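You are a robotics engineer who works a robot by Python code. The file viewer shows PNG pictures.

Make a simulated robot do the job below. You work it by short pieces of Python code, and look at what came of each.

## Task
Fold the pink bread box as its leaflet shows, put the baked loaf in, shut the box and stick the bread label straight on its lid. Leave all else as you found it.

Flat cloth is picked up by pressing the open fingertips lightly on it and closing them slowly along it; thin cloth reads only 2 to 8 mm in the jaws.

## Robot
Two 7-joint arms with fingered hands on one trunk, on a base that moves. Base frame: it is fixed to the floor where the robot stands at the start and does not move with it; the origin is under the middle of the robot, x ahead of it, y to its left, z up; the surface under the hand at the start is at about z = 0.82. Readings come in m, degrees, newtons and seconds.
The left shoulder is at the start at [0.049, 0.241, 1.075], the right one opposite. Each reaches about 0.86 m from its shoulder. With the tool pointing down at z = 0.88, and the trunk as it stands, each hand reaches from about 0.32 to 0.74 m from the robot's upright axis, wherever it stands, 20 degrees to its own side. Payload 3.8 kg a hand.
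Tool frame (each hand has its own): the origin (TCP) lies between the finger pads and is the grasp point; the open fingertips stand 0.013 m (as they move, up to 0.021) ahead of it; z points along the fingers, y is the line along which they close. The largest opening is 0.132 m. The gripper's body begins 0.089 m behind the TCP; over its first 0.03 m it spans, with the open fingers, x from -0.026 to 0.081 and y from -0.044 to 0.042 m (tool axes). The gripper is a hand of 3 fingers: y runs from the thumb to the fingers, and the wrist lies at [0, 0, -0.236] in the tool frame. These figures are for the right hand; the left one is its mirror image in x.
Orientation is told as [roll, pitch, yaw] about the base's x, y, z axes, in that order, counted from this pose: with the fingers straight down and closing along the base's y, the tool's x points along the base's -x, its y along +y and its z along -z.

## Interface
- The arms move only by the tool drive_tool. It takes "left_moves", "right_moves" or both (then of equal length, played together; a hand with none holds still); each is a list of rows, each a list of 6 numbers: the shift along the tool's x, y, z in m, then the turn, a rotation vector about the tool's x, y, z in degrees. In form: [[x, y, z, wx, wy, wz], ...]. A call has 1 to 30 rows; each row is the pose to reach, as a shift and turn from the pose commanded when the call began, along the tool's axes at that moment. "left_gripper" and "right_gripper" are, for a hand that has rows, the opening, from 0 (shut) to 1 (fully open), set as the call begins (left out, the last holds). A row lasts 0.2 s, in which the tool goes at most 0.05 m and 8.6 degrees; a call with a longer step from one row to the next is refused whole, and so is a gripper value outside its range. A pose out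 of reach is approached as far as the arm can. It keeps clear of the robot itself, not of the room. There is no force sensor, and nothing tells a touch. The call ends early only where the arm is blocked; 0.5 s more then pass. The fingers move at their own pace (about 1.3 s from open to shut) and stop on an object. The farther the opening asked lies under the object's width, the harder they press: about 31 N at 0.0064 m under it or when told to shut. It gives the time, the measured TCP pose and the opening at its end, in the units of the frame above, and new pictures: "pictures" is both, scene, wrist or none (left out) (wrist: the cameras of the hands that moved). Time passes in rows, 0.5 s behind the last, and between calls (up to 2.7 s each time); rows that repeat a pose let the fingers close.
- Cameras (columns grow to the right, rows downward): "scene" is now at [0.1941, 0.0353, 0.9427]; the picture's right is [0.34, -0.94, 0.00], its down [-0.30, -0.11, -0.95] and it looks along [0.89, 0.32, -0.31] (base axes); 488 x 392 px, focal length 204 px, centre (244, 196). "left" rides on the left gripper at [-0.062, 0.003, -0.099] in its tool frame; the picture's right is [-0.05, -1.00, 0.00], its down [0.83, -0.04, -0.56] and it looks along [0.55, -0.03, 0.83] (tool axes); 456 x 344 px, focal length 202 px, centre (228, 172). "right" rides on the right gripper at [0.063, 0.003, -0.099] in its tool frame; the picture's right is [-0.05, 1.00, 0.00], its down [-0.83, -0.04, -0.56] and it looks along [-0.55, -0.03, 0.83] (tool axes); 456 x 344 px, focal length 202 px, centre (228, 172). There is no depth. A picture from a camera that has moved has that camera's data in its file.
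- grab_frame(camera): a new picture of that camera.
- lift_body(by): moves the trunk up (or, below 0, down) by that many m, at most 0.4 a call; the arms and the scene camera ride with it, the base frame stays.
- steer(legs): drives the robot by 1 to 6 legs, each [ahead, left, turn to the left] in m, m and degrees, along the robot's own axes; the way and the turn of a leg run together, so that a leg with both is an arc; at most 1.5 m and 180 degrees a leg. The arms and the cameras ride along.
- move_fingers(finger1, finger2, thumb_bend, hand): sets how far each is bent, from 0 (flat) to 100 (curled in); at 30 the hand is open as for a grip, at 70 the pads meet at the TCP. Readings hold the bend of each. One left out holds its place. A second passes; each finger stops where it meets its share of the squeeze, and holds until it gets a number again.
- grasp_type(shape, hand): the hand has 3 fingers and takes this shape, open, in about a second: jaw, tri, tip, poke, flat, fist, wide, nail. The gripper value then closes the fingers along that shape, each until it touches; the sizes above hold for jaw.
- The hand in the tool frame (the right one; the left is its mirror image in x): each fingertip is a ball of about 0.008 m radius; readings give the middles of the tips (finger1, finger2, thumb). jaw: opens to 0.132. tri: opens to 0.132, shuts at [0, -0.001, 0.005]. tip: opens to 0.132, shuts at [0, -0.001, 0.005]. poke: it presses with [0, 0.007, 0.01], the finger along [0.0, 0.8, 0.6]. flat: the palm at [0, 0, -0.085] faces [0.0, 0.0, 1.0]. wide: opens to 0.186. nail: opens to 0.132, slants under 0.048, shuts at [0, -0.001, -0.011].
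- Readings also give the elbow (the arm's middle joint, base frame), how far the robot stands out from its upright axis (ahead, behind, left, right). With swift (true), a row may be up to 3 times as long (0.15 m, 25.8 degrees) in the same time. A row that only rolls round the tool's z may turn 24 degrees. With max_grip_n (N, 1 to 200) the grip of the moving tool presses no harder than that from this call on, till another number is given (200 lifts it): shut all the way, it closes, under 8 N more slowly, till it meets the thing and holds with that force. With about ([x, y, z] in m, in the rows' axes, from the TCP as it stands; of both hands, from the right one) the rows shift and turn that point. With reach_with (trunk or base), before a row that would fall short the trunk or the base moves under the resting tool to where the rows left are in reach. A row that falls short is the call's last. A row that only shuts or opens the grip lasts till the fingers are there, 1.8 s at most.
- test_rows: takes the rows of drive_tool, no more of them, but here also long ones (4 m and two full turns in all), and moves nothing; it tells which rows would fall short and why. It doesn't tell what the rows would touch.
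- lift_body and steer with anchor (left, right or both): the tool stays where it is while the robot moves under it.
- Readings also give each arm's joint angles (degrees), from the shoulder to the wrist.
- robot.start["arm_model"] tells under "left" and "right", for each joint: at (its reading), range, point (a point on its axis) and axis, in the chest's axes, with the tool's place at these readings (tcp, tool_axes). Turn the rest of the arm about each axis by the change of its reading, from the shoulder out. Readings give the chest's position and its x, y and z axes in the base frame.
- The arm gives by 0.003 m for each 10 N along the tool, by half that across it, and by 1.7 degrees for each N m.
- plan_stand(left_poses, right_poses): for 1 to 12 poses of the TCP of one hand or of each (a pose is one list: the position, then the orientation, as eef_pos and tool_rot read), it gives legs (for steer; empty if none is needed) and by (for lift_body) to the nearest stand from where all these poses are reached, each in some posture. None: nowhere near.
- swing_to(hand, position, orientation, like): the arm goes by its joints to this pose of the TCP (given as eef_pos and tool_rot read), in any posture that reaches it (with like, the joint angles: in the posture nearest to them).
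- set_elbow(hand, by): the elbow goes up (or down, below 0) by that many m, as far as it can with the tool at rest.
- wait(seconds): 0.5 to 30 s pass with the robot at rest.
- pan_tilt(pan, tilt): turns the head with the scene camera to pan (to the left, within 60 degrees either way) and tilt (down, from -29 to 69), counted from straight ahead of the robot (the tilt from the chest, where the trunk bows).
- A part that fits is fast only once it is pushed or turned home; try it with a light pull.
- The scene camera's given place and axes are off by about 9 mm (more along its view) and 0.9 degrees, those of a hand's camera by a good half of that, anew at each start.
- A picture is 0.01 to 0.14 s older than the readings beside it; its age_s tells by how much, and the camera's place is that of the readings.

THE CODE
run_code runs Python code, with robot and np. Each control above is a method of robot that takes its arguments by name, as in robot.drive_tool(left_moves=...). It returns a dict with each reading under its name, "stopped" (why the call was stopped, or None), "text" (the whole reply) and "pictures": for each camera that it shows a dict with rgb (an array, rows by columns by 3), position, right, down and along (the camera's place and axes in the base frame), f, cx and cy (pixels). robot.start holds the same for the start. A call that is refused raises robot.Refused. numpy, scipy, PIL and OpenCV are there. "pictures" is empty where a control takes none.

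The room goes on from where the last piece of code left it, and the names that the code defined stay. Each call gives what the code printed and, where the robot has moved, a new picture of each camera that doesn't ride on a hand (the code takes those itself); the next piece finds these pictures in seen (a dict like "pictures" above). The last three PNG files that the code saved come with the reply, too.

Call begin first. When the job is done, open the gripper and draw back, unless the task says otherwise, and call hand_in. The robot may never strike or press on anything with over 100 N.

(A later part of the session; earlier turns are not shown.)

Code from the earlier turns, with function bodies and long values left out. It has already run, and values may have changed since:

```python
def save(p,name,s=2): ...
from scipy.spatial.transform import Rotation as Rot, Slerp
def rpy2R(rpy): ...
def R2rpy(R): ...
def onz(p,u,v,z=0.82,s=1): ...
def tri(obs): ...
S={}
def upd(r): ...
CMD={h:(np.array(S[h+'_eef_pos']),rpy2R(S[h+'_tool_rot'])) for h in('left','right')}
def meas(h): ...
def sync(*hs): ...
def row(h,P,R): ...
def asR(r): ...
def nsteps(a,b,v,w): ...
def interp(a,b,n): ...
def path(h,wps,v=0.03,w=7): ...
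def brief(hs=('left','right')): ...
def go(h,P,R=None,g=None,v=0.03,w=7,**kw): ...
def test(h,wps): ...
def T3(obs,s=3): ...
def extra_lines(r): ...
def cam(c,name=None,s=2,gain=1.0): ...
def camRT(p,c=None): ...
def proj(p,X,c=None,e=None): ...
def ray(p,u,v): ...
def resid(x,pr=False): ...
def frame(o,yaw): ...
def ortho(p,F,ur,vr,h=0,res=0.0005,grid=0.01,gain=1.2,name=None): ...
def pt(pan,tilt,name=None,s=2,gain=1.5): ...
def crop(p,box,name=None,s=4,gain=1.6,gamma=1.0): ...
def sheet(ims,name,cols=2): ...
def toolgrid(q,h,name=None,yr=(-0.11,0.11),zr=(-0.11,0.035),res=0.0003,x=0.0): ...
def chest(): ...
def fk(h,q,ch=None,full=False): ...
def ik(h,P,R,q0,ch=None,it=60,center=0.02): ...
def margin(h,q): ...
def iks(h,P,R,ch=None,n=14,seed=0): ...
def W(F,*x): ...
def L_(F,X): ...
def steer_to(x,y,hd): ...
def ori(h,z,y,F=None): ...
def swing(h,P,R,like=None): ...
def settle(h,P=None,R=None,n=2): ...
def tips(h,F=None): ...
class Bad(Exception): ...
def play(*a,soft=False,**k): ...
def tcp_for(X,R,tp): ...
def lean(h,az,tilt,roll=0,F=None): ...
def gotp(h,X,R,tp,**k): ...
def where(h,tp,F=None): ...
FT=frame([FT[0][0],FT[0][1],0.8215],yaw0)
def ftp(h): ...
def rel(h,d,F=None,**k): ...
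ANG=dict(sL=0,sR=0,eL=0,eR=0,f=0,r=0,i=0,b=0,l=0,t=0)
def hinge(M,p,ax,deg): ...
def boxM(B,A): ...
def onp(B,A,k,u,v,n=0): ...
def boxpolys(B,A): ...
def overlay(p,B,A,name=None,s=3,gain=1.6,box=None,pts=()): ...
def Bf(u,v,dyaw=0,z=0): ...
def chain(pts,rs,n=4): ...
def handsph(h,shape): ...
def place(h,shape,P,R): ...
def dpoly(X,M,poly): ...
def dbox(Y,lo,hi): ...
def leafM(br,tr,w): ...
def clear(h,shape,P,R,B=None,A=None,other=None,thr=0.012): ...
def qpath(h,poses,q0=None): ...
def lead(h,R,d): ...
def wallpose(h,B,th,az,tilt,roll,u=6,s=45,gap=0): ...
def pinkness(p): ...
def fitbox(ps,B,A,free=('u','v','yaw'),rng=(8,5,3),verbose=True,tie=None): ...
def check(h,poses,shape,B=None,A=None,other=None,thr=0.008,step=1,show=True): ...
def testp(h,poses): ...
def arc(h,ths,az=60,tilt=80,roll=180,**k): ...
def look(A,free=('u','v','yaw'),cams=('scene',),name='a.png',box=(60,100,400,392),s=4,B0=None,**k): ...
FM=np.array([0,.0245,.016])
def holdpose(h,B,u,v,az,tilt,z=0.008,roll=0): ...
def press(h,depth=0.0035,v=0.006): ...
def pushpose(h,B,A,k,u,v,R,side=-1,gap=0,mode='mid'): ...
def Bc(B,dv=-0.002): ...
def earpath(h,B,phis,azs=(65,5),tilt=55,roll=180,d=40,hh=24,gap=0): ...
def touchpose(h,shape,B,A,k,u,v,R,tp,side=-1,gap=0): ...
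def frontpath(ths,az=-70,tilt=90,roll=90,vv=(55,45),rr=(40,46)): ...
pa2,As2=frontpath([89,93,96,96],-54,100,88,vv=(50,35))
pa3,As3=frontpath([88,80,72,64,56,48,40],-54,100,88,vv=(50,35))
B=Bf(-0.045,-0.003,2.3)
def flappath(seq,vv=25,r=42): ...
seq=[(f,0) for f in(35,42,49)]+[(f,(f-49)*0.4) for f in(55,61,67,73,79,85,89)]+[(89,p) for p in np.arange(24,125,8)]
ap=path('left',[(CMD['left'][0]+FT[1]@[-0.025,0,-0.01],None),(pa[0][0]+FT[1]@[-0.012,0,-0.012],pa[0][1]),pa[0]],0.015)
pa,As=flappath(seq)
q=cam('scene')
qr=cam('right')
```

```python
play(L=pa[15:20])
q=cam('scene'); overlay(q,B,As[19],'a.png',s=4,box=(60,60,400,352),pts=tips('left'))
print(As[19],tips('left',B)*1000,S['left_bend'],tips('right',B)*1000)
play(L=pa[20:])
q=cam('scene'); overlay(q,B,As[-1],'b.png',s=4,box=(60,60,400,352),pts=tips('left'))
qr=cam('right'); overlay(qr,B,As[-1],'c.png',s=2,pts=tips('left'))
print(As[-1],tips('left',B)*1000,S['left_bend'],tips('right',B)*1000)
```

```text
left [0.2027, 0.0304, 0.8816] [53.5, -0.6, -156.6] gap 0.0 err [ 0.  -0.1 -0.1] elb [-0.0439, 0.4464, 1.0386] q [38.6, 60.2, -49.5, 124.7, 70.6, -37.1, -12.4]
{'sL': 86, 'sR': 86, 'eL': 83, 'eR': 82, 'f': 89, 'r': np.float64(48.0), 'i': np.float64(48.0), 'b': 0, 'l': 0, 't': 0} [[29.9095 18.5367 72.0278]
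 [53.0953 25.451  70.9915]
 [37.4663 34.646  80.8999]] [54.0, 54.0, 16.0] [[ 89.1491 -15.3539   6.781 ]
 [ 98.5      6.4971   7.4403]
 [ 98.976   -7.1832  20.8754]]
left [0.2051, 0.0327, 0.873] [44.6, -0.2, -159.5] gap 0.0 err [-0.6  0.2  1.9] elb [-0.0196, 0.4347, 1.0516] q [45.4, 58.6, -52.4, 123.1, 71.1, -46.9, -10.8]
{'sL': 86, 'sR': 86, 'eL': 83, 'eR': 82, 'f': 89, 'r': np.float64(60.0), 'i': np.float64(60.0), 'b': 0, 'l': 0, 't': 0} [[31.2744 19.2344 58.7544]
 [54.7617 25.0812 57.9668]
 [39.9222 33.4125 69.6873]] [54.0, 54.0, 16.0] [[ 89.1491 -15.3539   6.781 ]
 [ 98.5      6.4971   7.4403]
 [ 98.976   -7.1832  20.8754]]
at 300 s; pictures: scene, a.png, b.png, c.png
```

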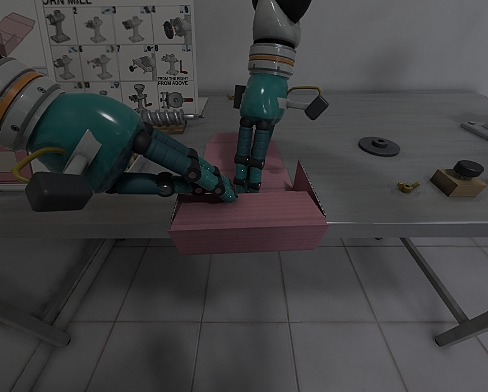

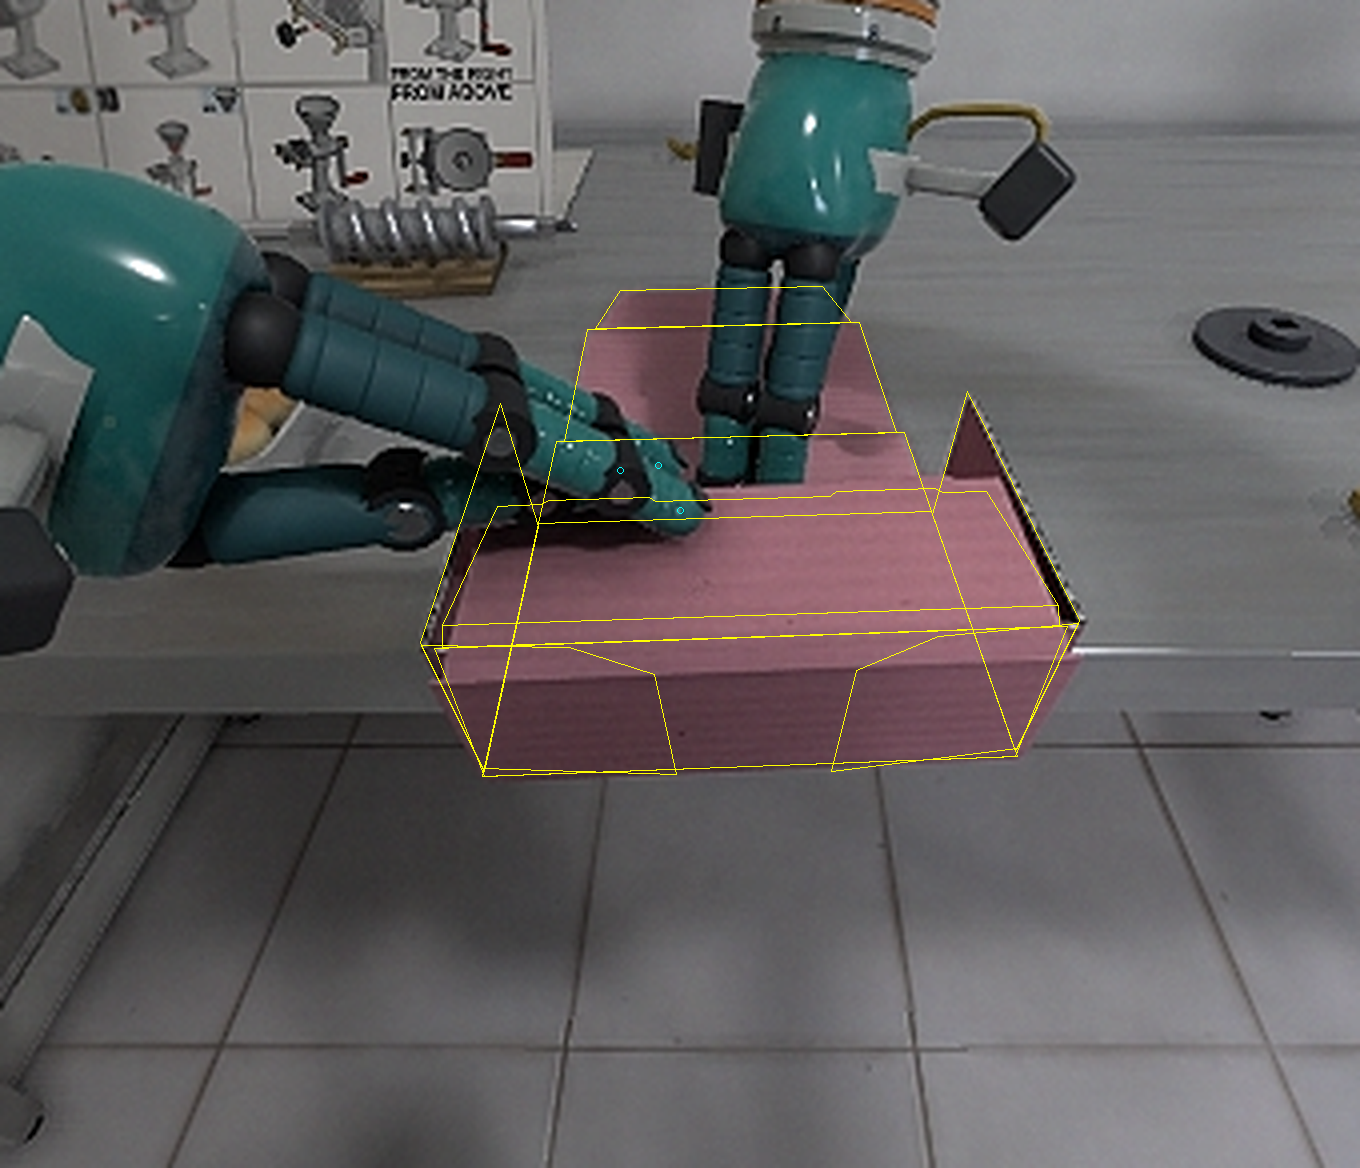

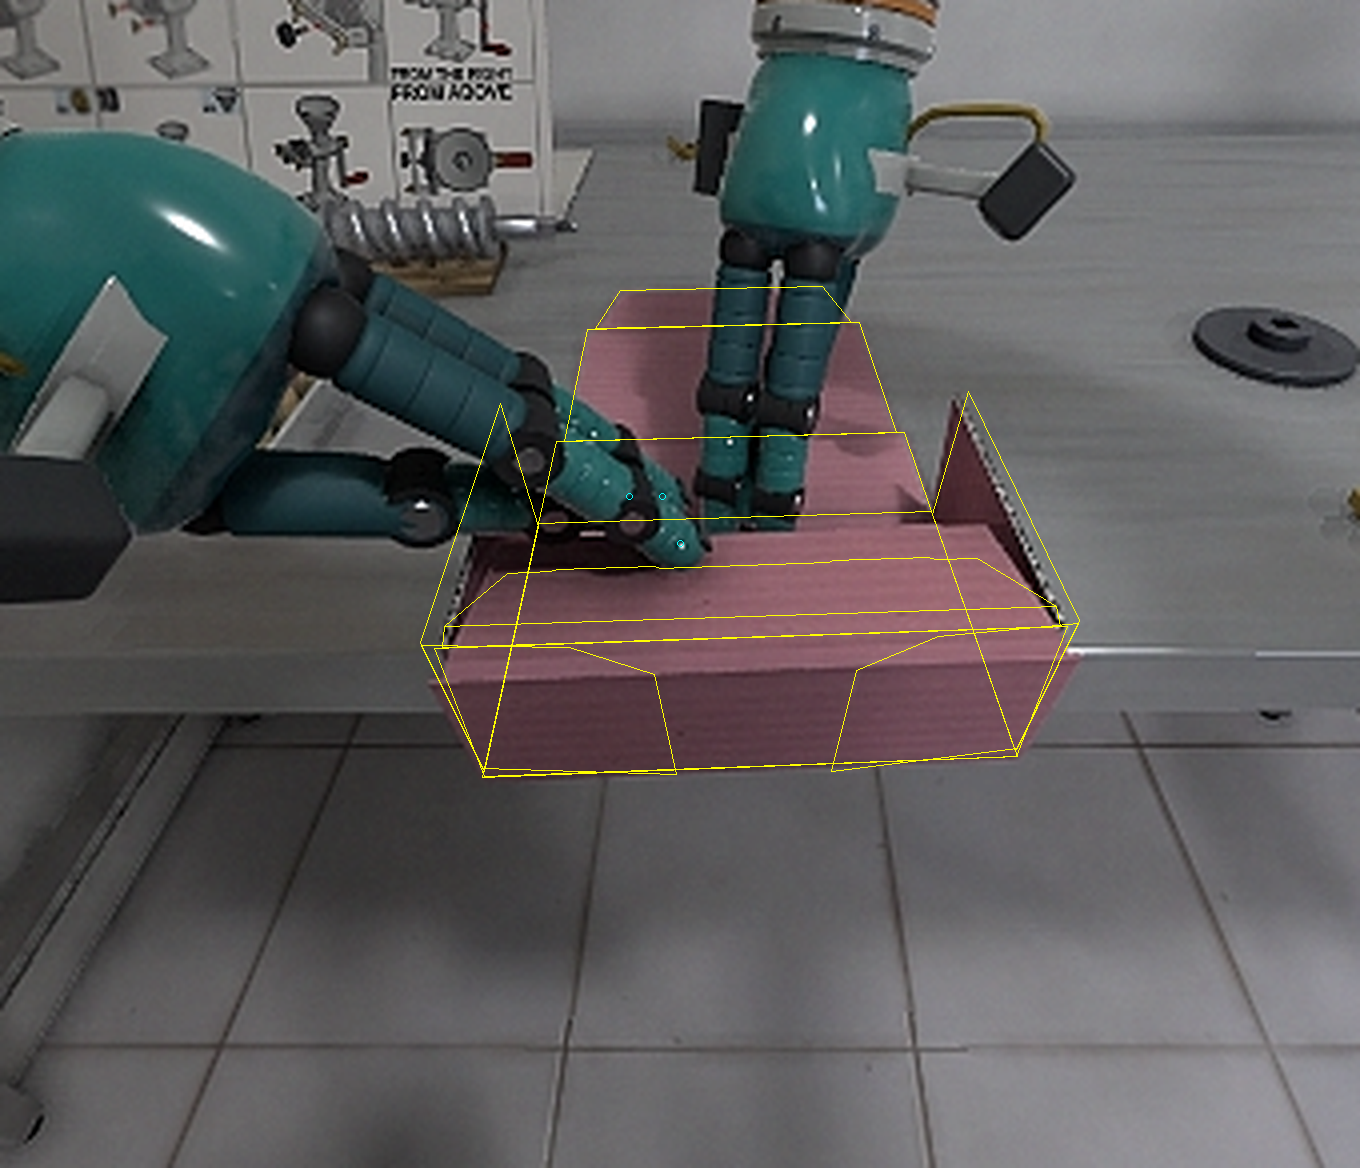

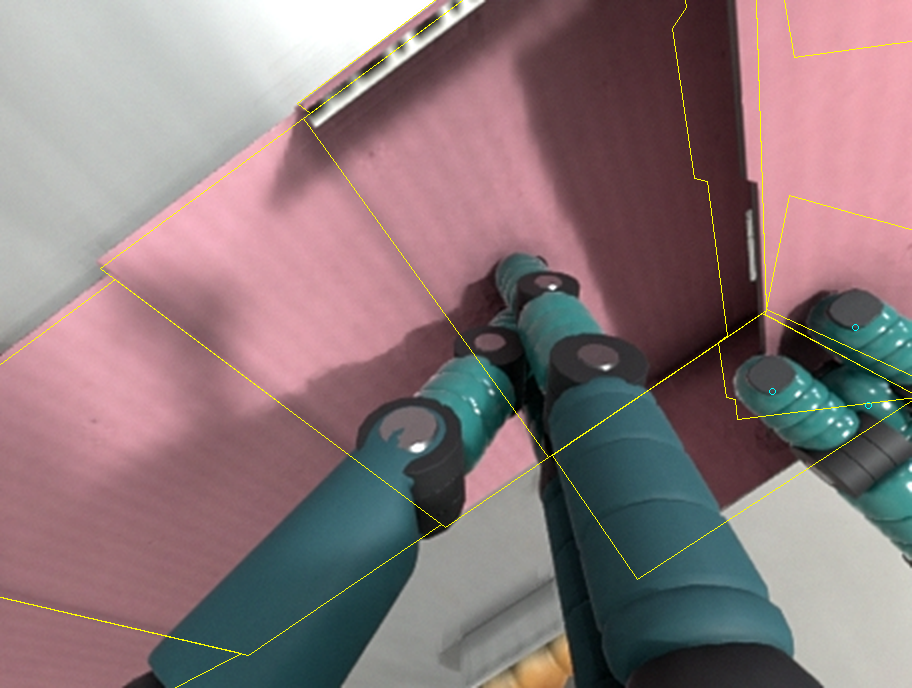

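```python
P,R=CMD['left']
play(L=path('left',[(P+FT[1]@[-0.003,0,0.02],R),(P+FT[1]@[-0.02,0,0.05],R),(P+FT[1]@[-0.035,0.0,0.085],R),(P+FT[1]@[-0.035,0.10,0.10],R)],0.012))
Bn,A=look(dict(ANG,f=60,r=35,i=35),('u','v','yaw','f','r','i','sL','sR'),box=(60,60,400,352),name='a.png',rng=(14,10,6,3))
ql=cam('left'); overlay(ql,Bn,A,'b.png',s=3)
```

```text
left [0.1622, 0.1275, 0.9705] [44.5, -0.1, -159.5] gap 0.0 err [ 1.  -1.1 -0.6] elb [-0.1025, 0.5004, 1.1624] q [37.8, 85.2, -34.9, 134.2, 100.6, -44.6, -25.3]
fit {'u': -46.2, 'v': -3.8, 'yaw': 2.6, 'f': 56.9, 'r': 70.1, 'i': -6.5, 'sL': 89.2, 'sR': 90.4} med 0.19 {'floor': 25, 'sL': 14, 'eL': 10, 'f': 70, 'r': 27, 'i': 26, 'b': 15, 'l': 46, 't': 22, 'sR': 15, 'eR': 10}
at 304 s; pictures: scene, a.png, b.png
```

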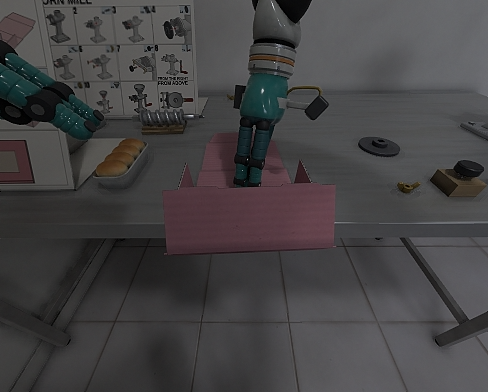

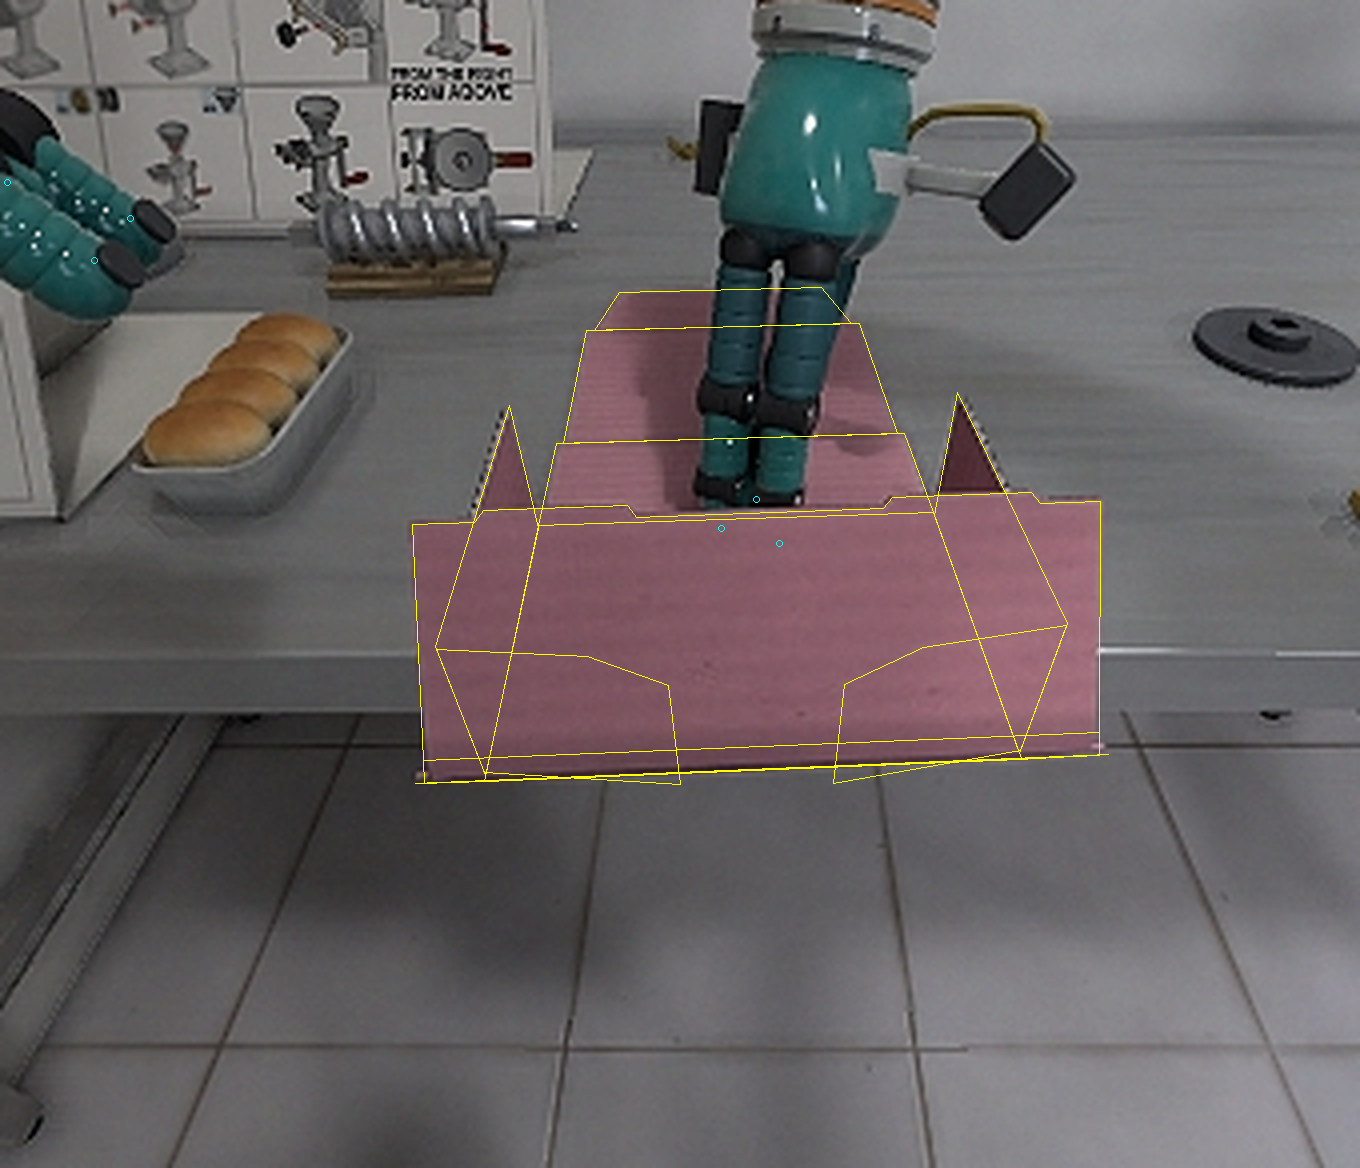

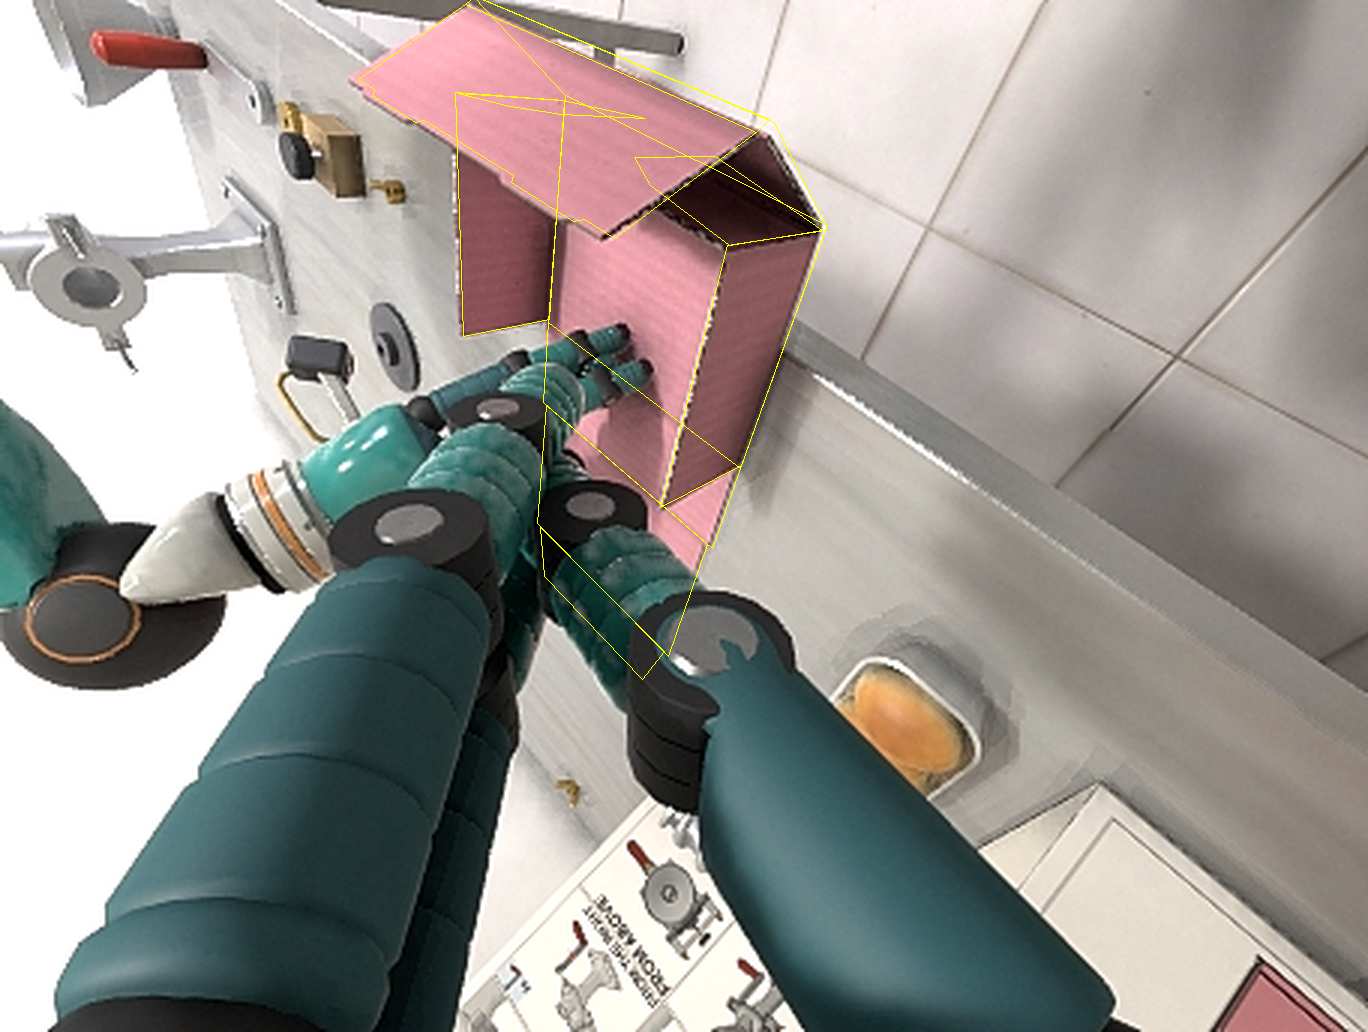

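```python
B=Bf(-0.0455,-0.0035,2.5); ANG.update(f=57,r=45,i=19,sL=89.5,sR=90)
def jawpose(T,Fm,lam,v=0.0,Bx=None):
    Bx=Bx or Bc(B)
    T=np.array([T[0],0,T[1]])/1000; Fm=np.array([Fm[0],0,Fm[1]])/1000; y=Fm-T; d=np.linalg.norm(y); y/=d
    z0=np.array([y[2],0,-y[0]]); z=np.cos(np.radians(lam))*z0+np.sin(np.radians(lam))*np.array([0,-1,0])
    R=ori('left',z,y,Bx); c=W(Bx,(T+Fm)/2+[0,v,0])
    return c-R@np.array([0,-0.0005,0.0045]),R,max(0,(d-0.0177)/0.132)
def flapball(f,ps,r,off=10):
    A=dict(ANG,f=f,r=min(90,ps*0.6),i=ps-min(90,ps*0.6)); I=(np.zeros(3),np.eye(3)); X=onp(I,A,'i',-69.5-r,0,-off)*1000; return np.array([X[0],X[2]]),A
def pol(d,t): return d*np.array([np.cos(np.radians(t)),np.sin(np.radians(t))])
ph1=[];A1=[]
for f,ps,off in [(57,64,30),(57,64,20),(57,64,12),(63,65,11),(69,66,11),(75,67,11),(80,69,11),(85,72,11),(89,76,11)]:
    Fm,A=flapball(f,ps,33,off); ph1.append(jawpose(Fm-pol(62,40),Fm,32)); A1.append(A); print(Fm.round(),(Fm-pol(62,40)).round())
ph2=[];A2=[]
for ps,zt,r in [(88,38,35),(100,37,36),(112,36,37),(124,34,38),(136,31,38),(148,28,38),(160,25,38),(170,23,38)]:
    Fm,A=flapball(90,ps,r,10.5); ph2.append(jawpose((-14.5,zt),Fm,np.interp(ps,[80,150],[32,15]))); A2.append(A); print(Fm.round(),round(ph2[-1][2]*132,1))
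oth=('flat',)+meas('right')
for (P,R,g),A in zip(ph1+ph2,A1+A2): print(A['f'],round(A['r']+A['i']),clear('left',g,P,R,B,A,oth,0.01))
ap=path('left',[(ph1[0][0]+FT[1]@[0,0.08,0.02],ph1[0][1]),ph1[0][:2]])
check('left',ap,0.34,B,ANG,oth,step=2); print(testp('left',ap+[x[:2] for x in ph1+ph2]))
```

```text
[-45.  99.] [-93.  59.]
[-37.  94.] [-84.  54.]
[-30.  89.] [-77.  50.]
[-19.  91.] [-66.  51.]
[-9. 91.] [-56.  52.]
[ 1. 91.] [-46.  51.]
[10. 89.] [-37.  49.]
[19. 86.] [-28.  46.]
[27. 82.] [-21.  42.]
[34. 74.] 42.7
[37. 66.] 41.4
[38. 57.] 39.1
[38. 48.] 36.3
[34. 40.] 32.0
[30. 32.] 26.6
[23. 27.] 20.2
[17. 23.] 14.2
57 64 []
57 64 ['i/f2tip 4']
57 64 ['i/f2tip -4']
63 65 ['i/f2tip -5']
69 66 ['i/f2tip -5']
75 67 ['i/f2tip -5']
80 69 ['i/f2tip -5']
85 72 ['i/f2tip -5']
89 76 ['f/thtip 6', 'i/f2tip -5']
90 88 ['f/thtip 1', 'i/f2tip -4']
90 100 ['f/thtip 1', 'i/f2tip -4']
90 112 ['f/thtip 1', 'i/f2tip -3']
90 124 ['f/thtip 1', 'i/f2tip -3']
90 136 ['f/thtip 0', 'i/f2tip -2']
90 148 ['f/thtip -0', 'i/f2tip -2']
90 160 ['f/thtip -1', 'i/f2tip -2']
90 170 ['f/thtip -1', 'i/f2tip -2']
left n 12 ik err 0.0749 ang 8.5 margin 2 end q [-21. -21. -36. 142.  -6. -82.  -3.]
left hand would fall short: row 2, 3, 4, 5, 6, 7, 8, 9, 10, 11, 12 (row 2: joint 4 at its end (1 is at the shoulder); short by 0.004 m and 2.0 degrees; another posture of the arm reaches the last pose; with reach_with the robot looks for a place from which the rows are in reach)
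at 304 s; pictures: scene
```

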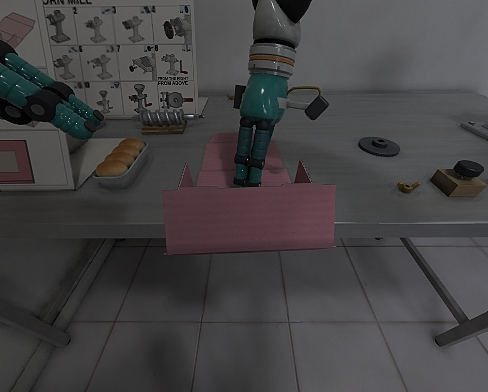

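```python
rel('right',[0,0,0.02],v=0.007,quiet=True); rel('right',[0,0,0.03],quiet=True)
hold_save=CMD['right']; left_save=CMD['left']
r=upd(robot.steer(legs=[[-0.06,0,0]],anchor='right')); sync(); print(r['stopped'],extra_lines(r),S['robot x, y, heading']); brief()
upd(robot.grasp_type(shape='jaw',hand='left'))
q=pt(0,38)
Bn,A=look(ANG,('u','v','yaw','f'),box=(60,60,400,352),name='a.png')
def mkpinch(lam0=42):
    ph1=[];A1=[]
    for f,ps,off in [(57,64,28),(57,64,17),(63,65,16),(69,66,16),(75,67,16),(80,69,16),(85,72,16),(89,76,16)]:
        Fm,A=flapball(f,ps,33,off); ph1.append(jawpose(Fm-pol(62,40),Fm,lam0)); A1.append(A)
    ph2=[];A2=[]
    for ps,zt,r,off in [(88,38,35,15),(100,37,36,14.5),(112,36,37,13.5),(124,34,38,12.5),(136,31,38,11.5),(148,28,38,11),(160,25,38,10.5),(170,23,38,10.5)]:
        Fm,A=flapball(90,ps,r,off); ph2.append(jawpose((-14.5,zt),Fm,np.interp(ps,[76,150],[lam0,12]))); A2.append(A)
    return ph1,A1,ph2,A2
ph1,A1,ph2,A2=mkpinch()
for (P,R,g),A in zip(ph1+ph2,A1+A2): print(A['f'],round(A['r']+A['i']),round(g*132,1),clear('left',g,P,R,B,A,oth,0.01))
ap=path('left',[(ph1[0][0]+FT[1]@[0,0.08,0.02],ph1[0][1]),ph1[0][:2]])
check('left',ap,0.34,B,ANG,oth,step=2); print(testp('left',ap+[x[:2] for x in ph1+ph2]))
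```

```text
None [] [-0.2272, -0.0638, 5.5]
left [0.1039, 0.1237, 0.9694] [44.5, -0.2, -159.5] gap 0.0 err [0. 0. 0.] elb [-0.1587, 0.4935, 1.1612] q [38.0, 85.3, -34.8, 134.4, 100.7, -44.6, -25.1]
right [0.3003, -0.0236, 0.8851] [18.1, 0.4, 70.5] gap 0.0 err [0. 0. 0.] elb [0.1472, -0.2326, 1.1731] q [97.0, 18.6, -93.3, 40.4, 120.8, -84.2, -118.1]
fit {'u': -46.1, 'v': -3.9, 'yaw': 2.5, 'f': 58.0} med 0.15 {'floor': 28, 'sL': 5, 'eL': 10, 'f': 51, 'r': 2, 'i': 29, 'b': 4, 'l': 48, 't': 30, 'sR': 6, 'eR': 11}
57 64 44.3 []
57 64 44.3 ['i/f2tip -0']
63 65 44.3 ['i/f2tip -2']
69 66 44.3 ['i/f2tip -2']
75 67 44.3 ['i/f2tip -2']
80 69 44.3 ['i/f2tip -2']
85 72 44.3 ['i/f2tip -2']
89 76 44.3 ['f/thtip 8', 'i/f2tip -1']
90 88 45.4 ['f/thtip 1', 'i/f2tip -1']
90 100 44.0 ['f/thtip 1', 'i/f2tip -0']
90 112 41.2 ['f/thtip 1', 'i/f2tip -0']
90 124 37.8 ['f/thtip 1', 'i/f2tip -1']
90 136 32.8 ['f/thtip 1', 'i/f2tip -1']
90 148 27.0 ['f/thtip 0', 'i/f2tip -1']
90 160 20.2 ['f/thtip -1', 'i/f2tip -2']
90 170 14.2 ['f/thtip -1', 'i/f2tip -2']
left n 12 ik err 0.0147 ang 1.5 margin 2 end q [ 12.  22. -32. 141.  24. -73.  40.]
left hand would fall short: row 8, 9, 10 (row 8: joint 4 at its end (1 is at the shoulder); short by 0.007 m and 4.0 degrees; another posture of the arm reaches the last pose; with reach_with the robot looks for a place from which the rows are in reach)
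at 309 s; pictures: scene, a.png
```

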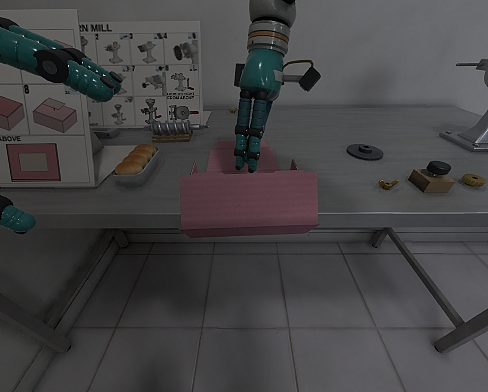

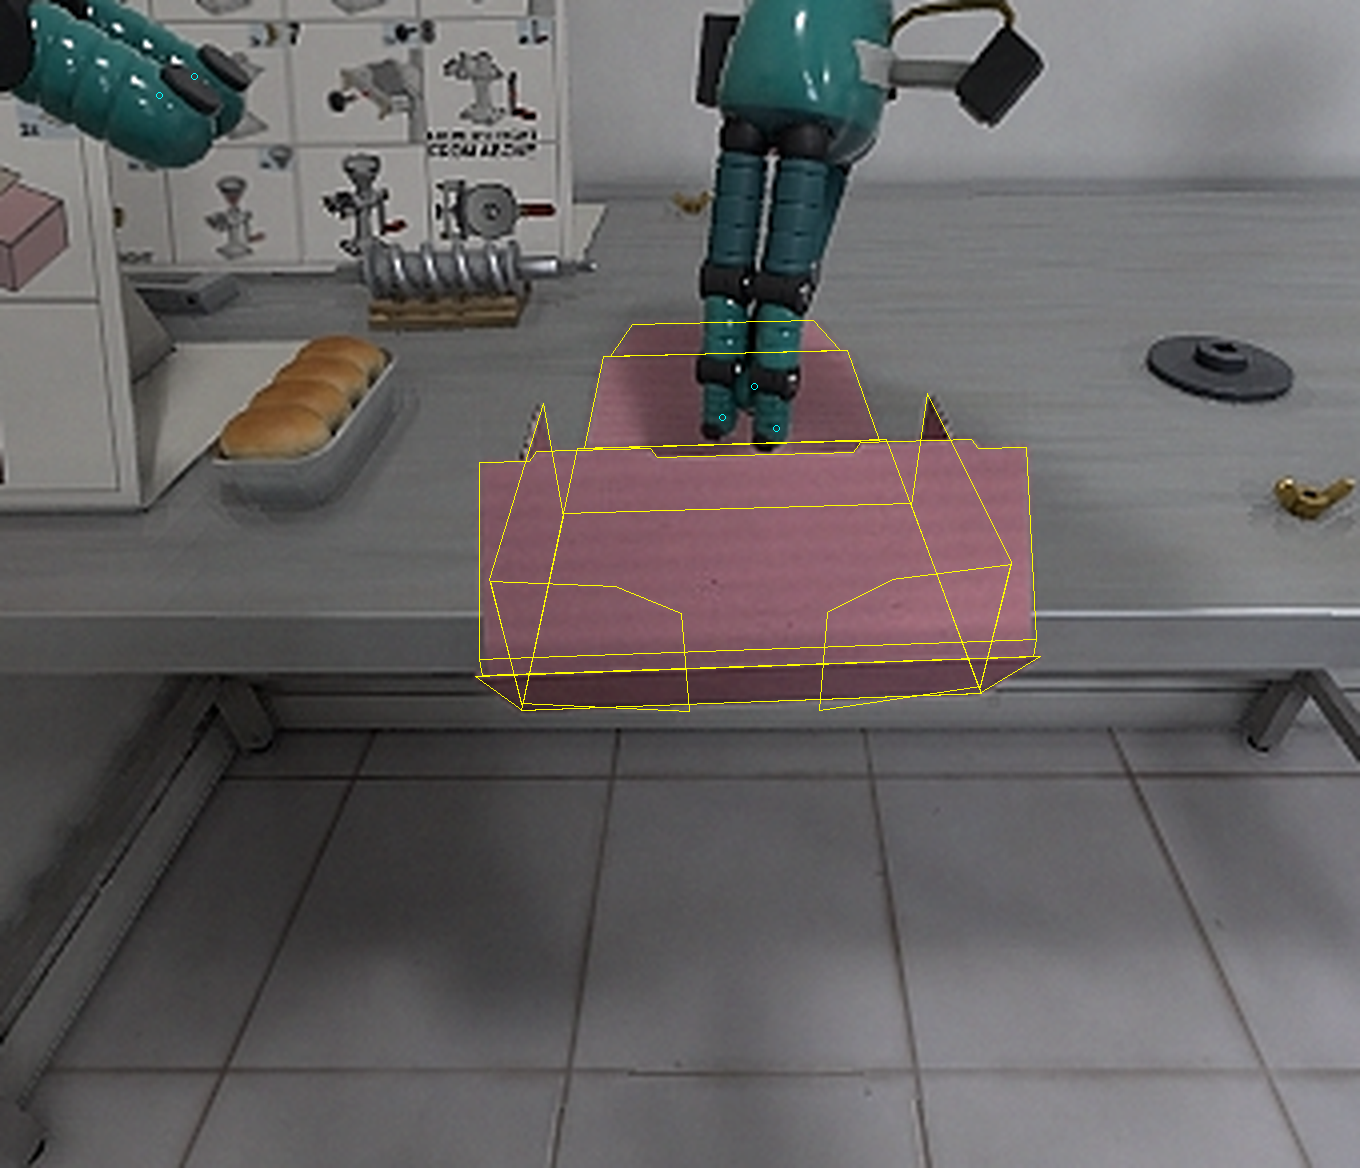

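```python
ph1=[];A1=[]
for f,ps,off,tau in [(57,64,28,15),(57,64,18,17),(63,65,17,22),(69,66,17,28),(75,67,17,34),(80,69,17,39),(85,72,17,40),(89,76,16.5,40)]:
    Fm,A=flapball(f,ps,33,off); ph1.append(jawpose(Fm-pol(62,tau),Fm,42)); A1.append(A)
for (P,R,g),A in zip(ph1,A1): print(A['f'],round(A['r']+A['i']),round(g*132,1),clear('left',g,P,R,B,A,oth,0.01))
ap=path('left',[(ph1[0][0]+FT[1]@[0,0.08,0.02],ph1[0][1]),ph1[0][:2]])
check('left',ap,0.34,B,ANG,oth,step=2); t=testp('left',ap+[x[:2] for x in ph1+ph2]); print(t); assert 'every' in t
play(L=[CMD['left']]*4,lg=ph1[0][2],max_grip_n=15)
play(L=ap); settle('left')
Ph,Rh=holdpose('right',B,96,-5,155,18,z=0.025); go('right',Ph,Rh); settle('right'); press('right',0.0035)
play(L=path('left',[x[:2] for x in ph1[1:]],0.008,4))
q=cam('scene'); overlay(q,B,A1[-1],'a.png',s=4,box=(90,60,400,300),pts=tips('left'))
ql=cam('left'); overlay(ql,B,A1[-1],'b.png',s=2)
print(tips('left',B)*1000,S['left_finger_gap'])
```

```text
57 64 44.3 []
57 64 44.3 ['i/f2m 1']
63 65 44.3 ['i/f2tip 0']
69 66 44.3 ['i/f2tip -0']
75 67 44.3 ['i/f2tip -1']
80 69 44.3 ['i/f2tip -1']
85 72 44.3 ['i/f2tip -1']
89 76 44.3 ['f/thtip 8', 'i/f2tip -1']
left n 14 ik err 0.0001 ang 0.0 margin 4 end q [ 45.  48. -48. 136.  54. -64.  80.]
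every row is in reach
left [0.1038, 0.1237, 0.9704] [44.5, -0.2, -159.5] gap 0.0442 err [-0.1  0.   1. ] elb [-0.1587, 0.4935, 1.1612] q [38.0, 85.3, -34.8, 134.3, 100.7, -44.6, -25.1]
left [0.1023, -0.033, 0.9149] [19.9, -40.0, -95.2] gap 0.0447 err [-0.2 -0.   0.4] elb [-0.0478, 0.3986, 1.017] q [46.3, 49.1, -49.8, 136.7, 53.8, -63.0, 81.4]
right [0.297, -0.0242, 0.8512] [18.0, 0.0, 70.6] gap 0.0 err [-1.3  0.3 -2.9] elb [0.1416, -0.2332, 1.1566] q [93.9, 17.4, -93.0, 39.4, 118.9, -81.7, -119.1]
press [[ 91.1771 -16.4843   7.9715]
 [100.6012   5.3312   8.7519]
 [100.9762  -8.4021  22.136 ]] [56.0, 55.0, 16.0] [-0.1 -0.6  3.7]
left [0.1766, -0.023, 0.891] [48.2, -31.5, -111.5] gap 0.0448 err [ 0.9 -0.4 -0.8] elb [-0.0713, 0.3909, 0.9899] q [40.5, 47.1, -53.5, 129.7, 27.1, -50.8, 71.8]
[[ 21.2505 -11.0904  91.7814]
 [ 31.4261   5.737   78.6914]
 [-20.5859  -2.3702  47.1155]] 0.0448
at 325 s; pictures: scene, a.png, b.png
```

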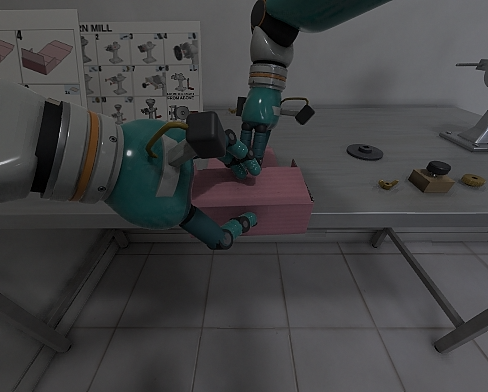

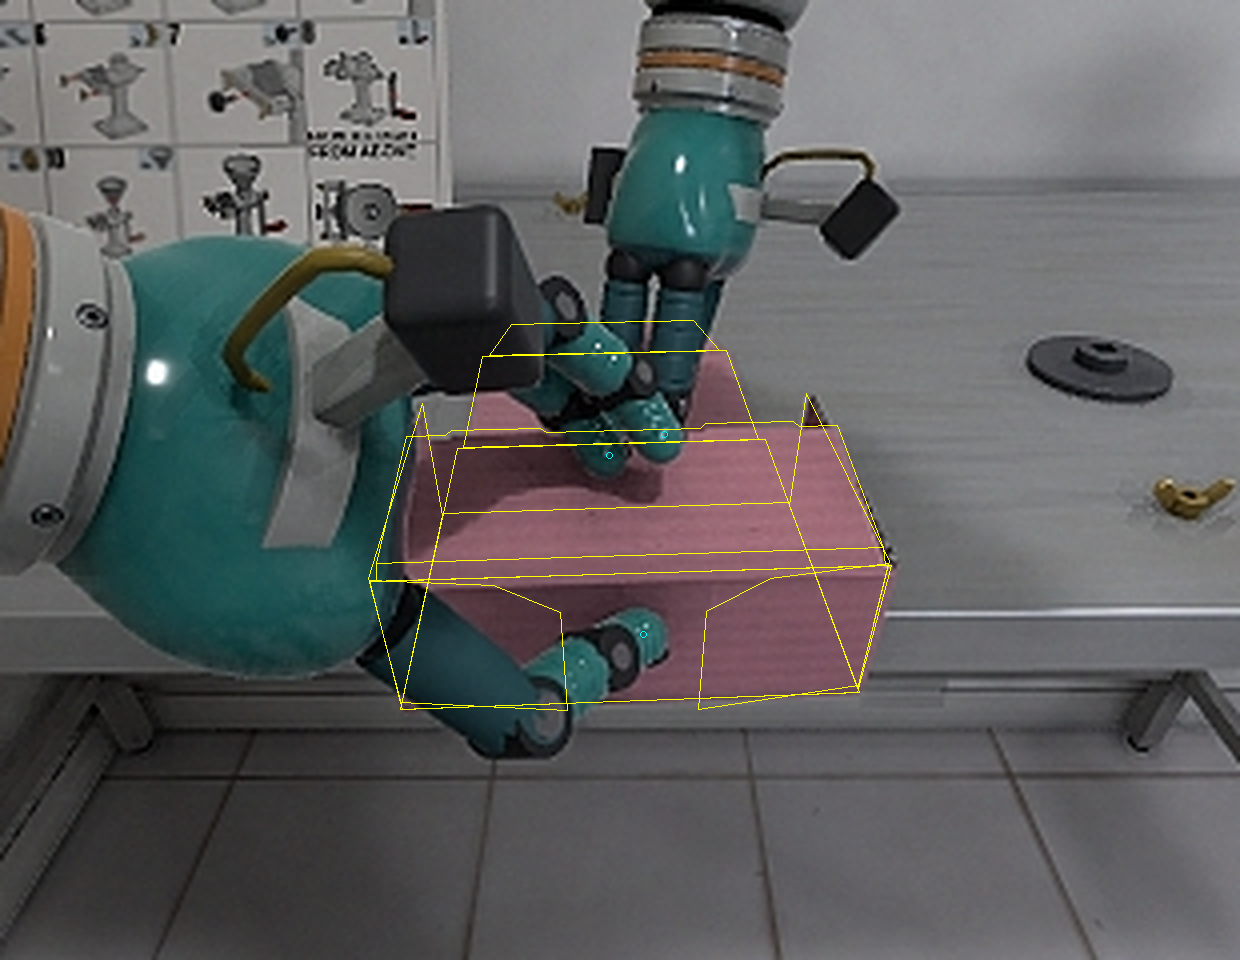

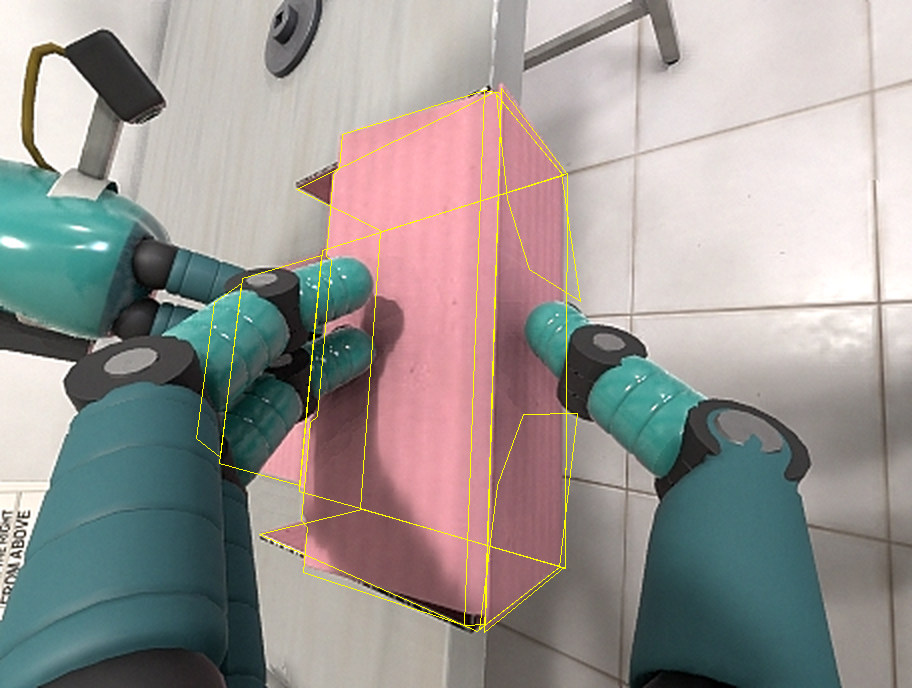

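```python
def jstep(x,g=True):
    play(L=path('left',[x[:2]],0.004,3),lg=x[2] if g else None,quiet=True); print(np.round(tips('left',B)*1000).tolist(),S['left_finger_gap'],np.round((meas('left')[0]-CMD['left'][0])*1000,1),np.round(tips('right',B)[0]*1000,1))
jstep(ph2[0],False); jstep(ph2[1],False); jstep(ph2[2])
ql=cam('left'); overlay(ql,B,A2[2],'a.png',s=2)
jstep(ph2[3]); jstep(ph2[4])
ql=cam('left'); overlay(ql,B,A2[4],'b.png',s=2)
qr=cam('right'); overlay(qr,B,A2[4],'c.png',s=2)
```

```text
[[29.0, -12.0, 83.0], [39.0, 5.0, 73.0], [-13.0, -2.0, 39.0]] 0.0447 [ 0.5 -0.7  0.2] [ 91.1 -16.4   7.9]
[[37.0, -12.0, 75.0], [44.0, 8.0, 65.0], [-13.0, -1.0, 38.0]] 0.0453 [2.5 0.7 0.6] [ 91.1 -16.5   7.9]
[[32.0, -13.0, 63.0], [39.0, 8.0, 53.0], [-12.0, -3.0, 39.0]] 0.0376 [-0.6 -0.5  0.1] [ 91.1 -16.3   7.9]
[[36.0, -12.0, 55.0], [41.0, 10.0, 47.0], [-12.0, -1.0, 37.0]] 0.0395 [1.8 0.8 1.4] [ 91.1 -16.4   7.8]
[[30.0, -13.0, 44.0], [36.0, 10.0, 36.0], [-11.0, -1.0, 33.0]] 0.0333 [ 0.7 -0.1  0.3] [ 91.1 -16.3   7.9]
at 331 s; pictures: scene, a.png, b.png, c.png
```

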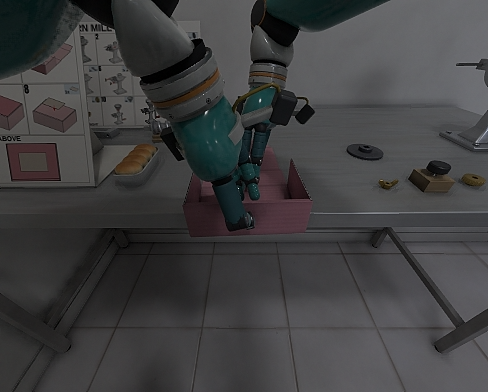

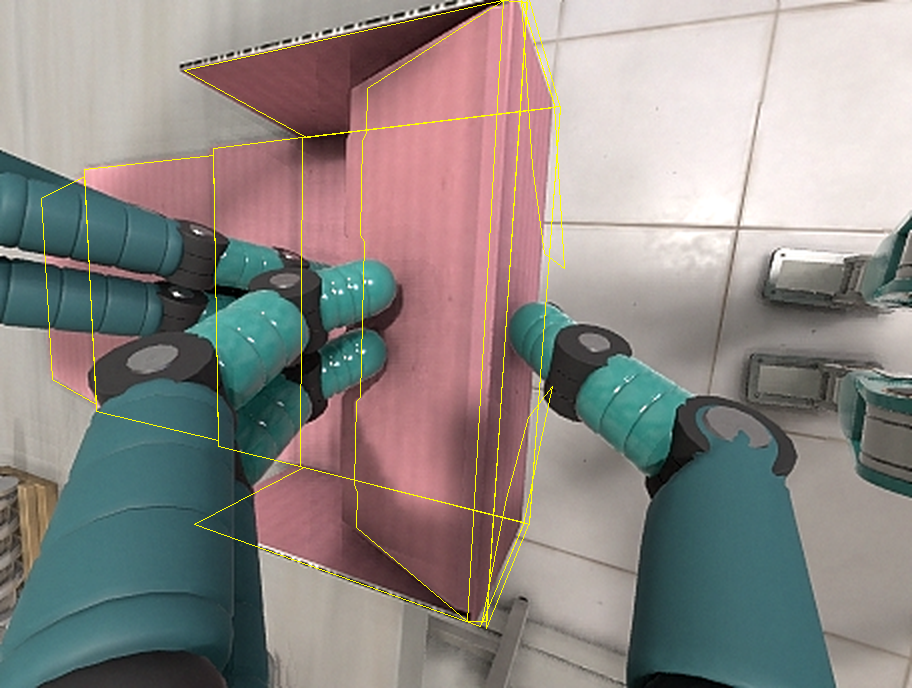

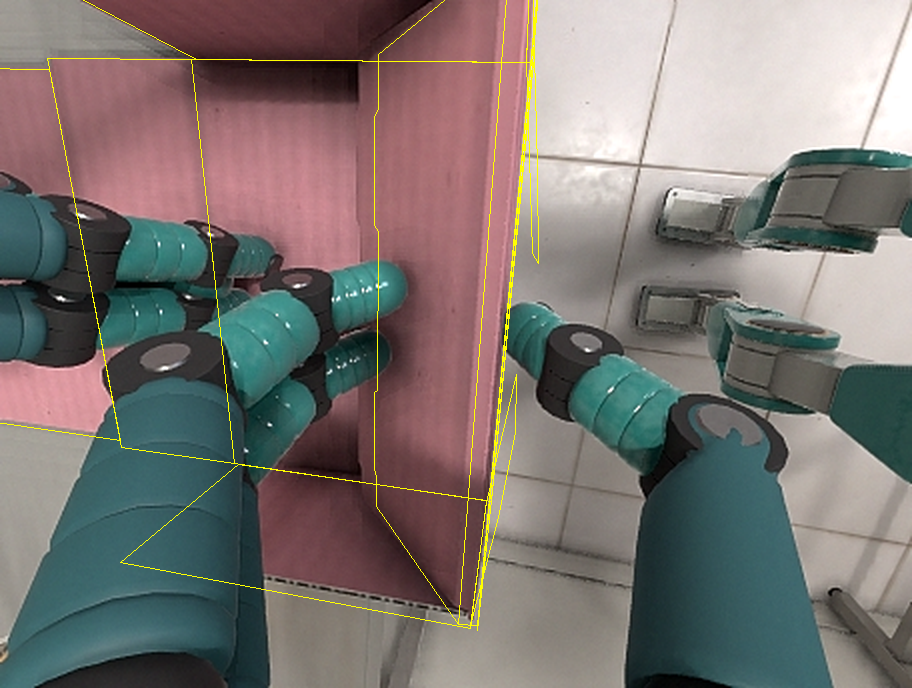

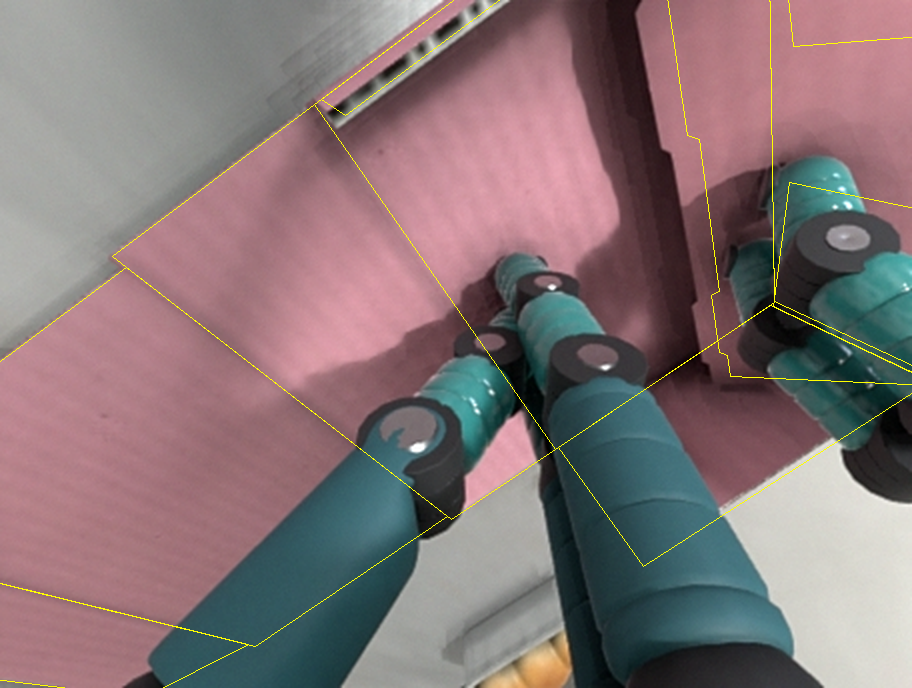

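```python
def sh(x,du=0,dz=0): return (x[0]+FT[1]@[du,0,dz],x[1],x[2])
jstep(sh(ph2[5],-0.001)); jstep(sh(ph2[6],-0.001))
ql=cam('left'); overlay(ql,B,A2[6],'a.png',s=2)
qr=cam('right'); crop(qr,(228,0,456,230),'b.png',s=5,gain=1.5)
```

```text
[[24.0, -13.0, 36.0], [26.0, 11.0, 31.0], [-11.0, -1.0, 30.0]] 0.0239 [0.4 0.6 0.3] [ 91.2 -16.4   7.9]
[[20.0, -14.0, 29.0], [23.0, 9.0, 24.0], [-10.0, -2.0, 27.0]] 0.0193 [ 1.8 -0.3  0. ] [ 91.2 -16.4   7.9]
at 333 s; pictures: scene, a.png, b.png
```

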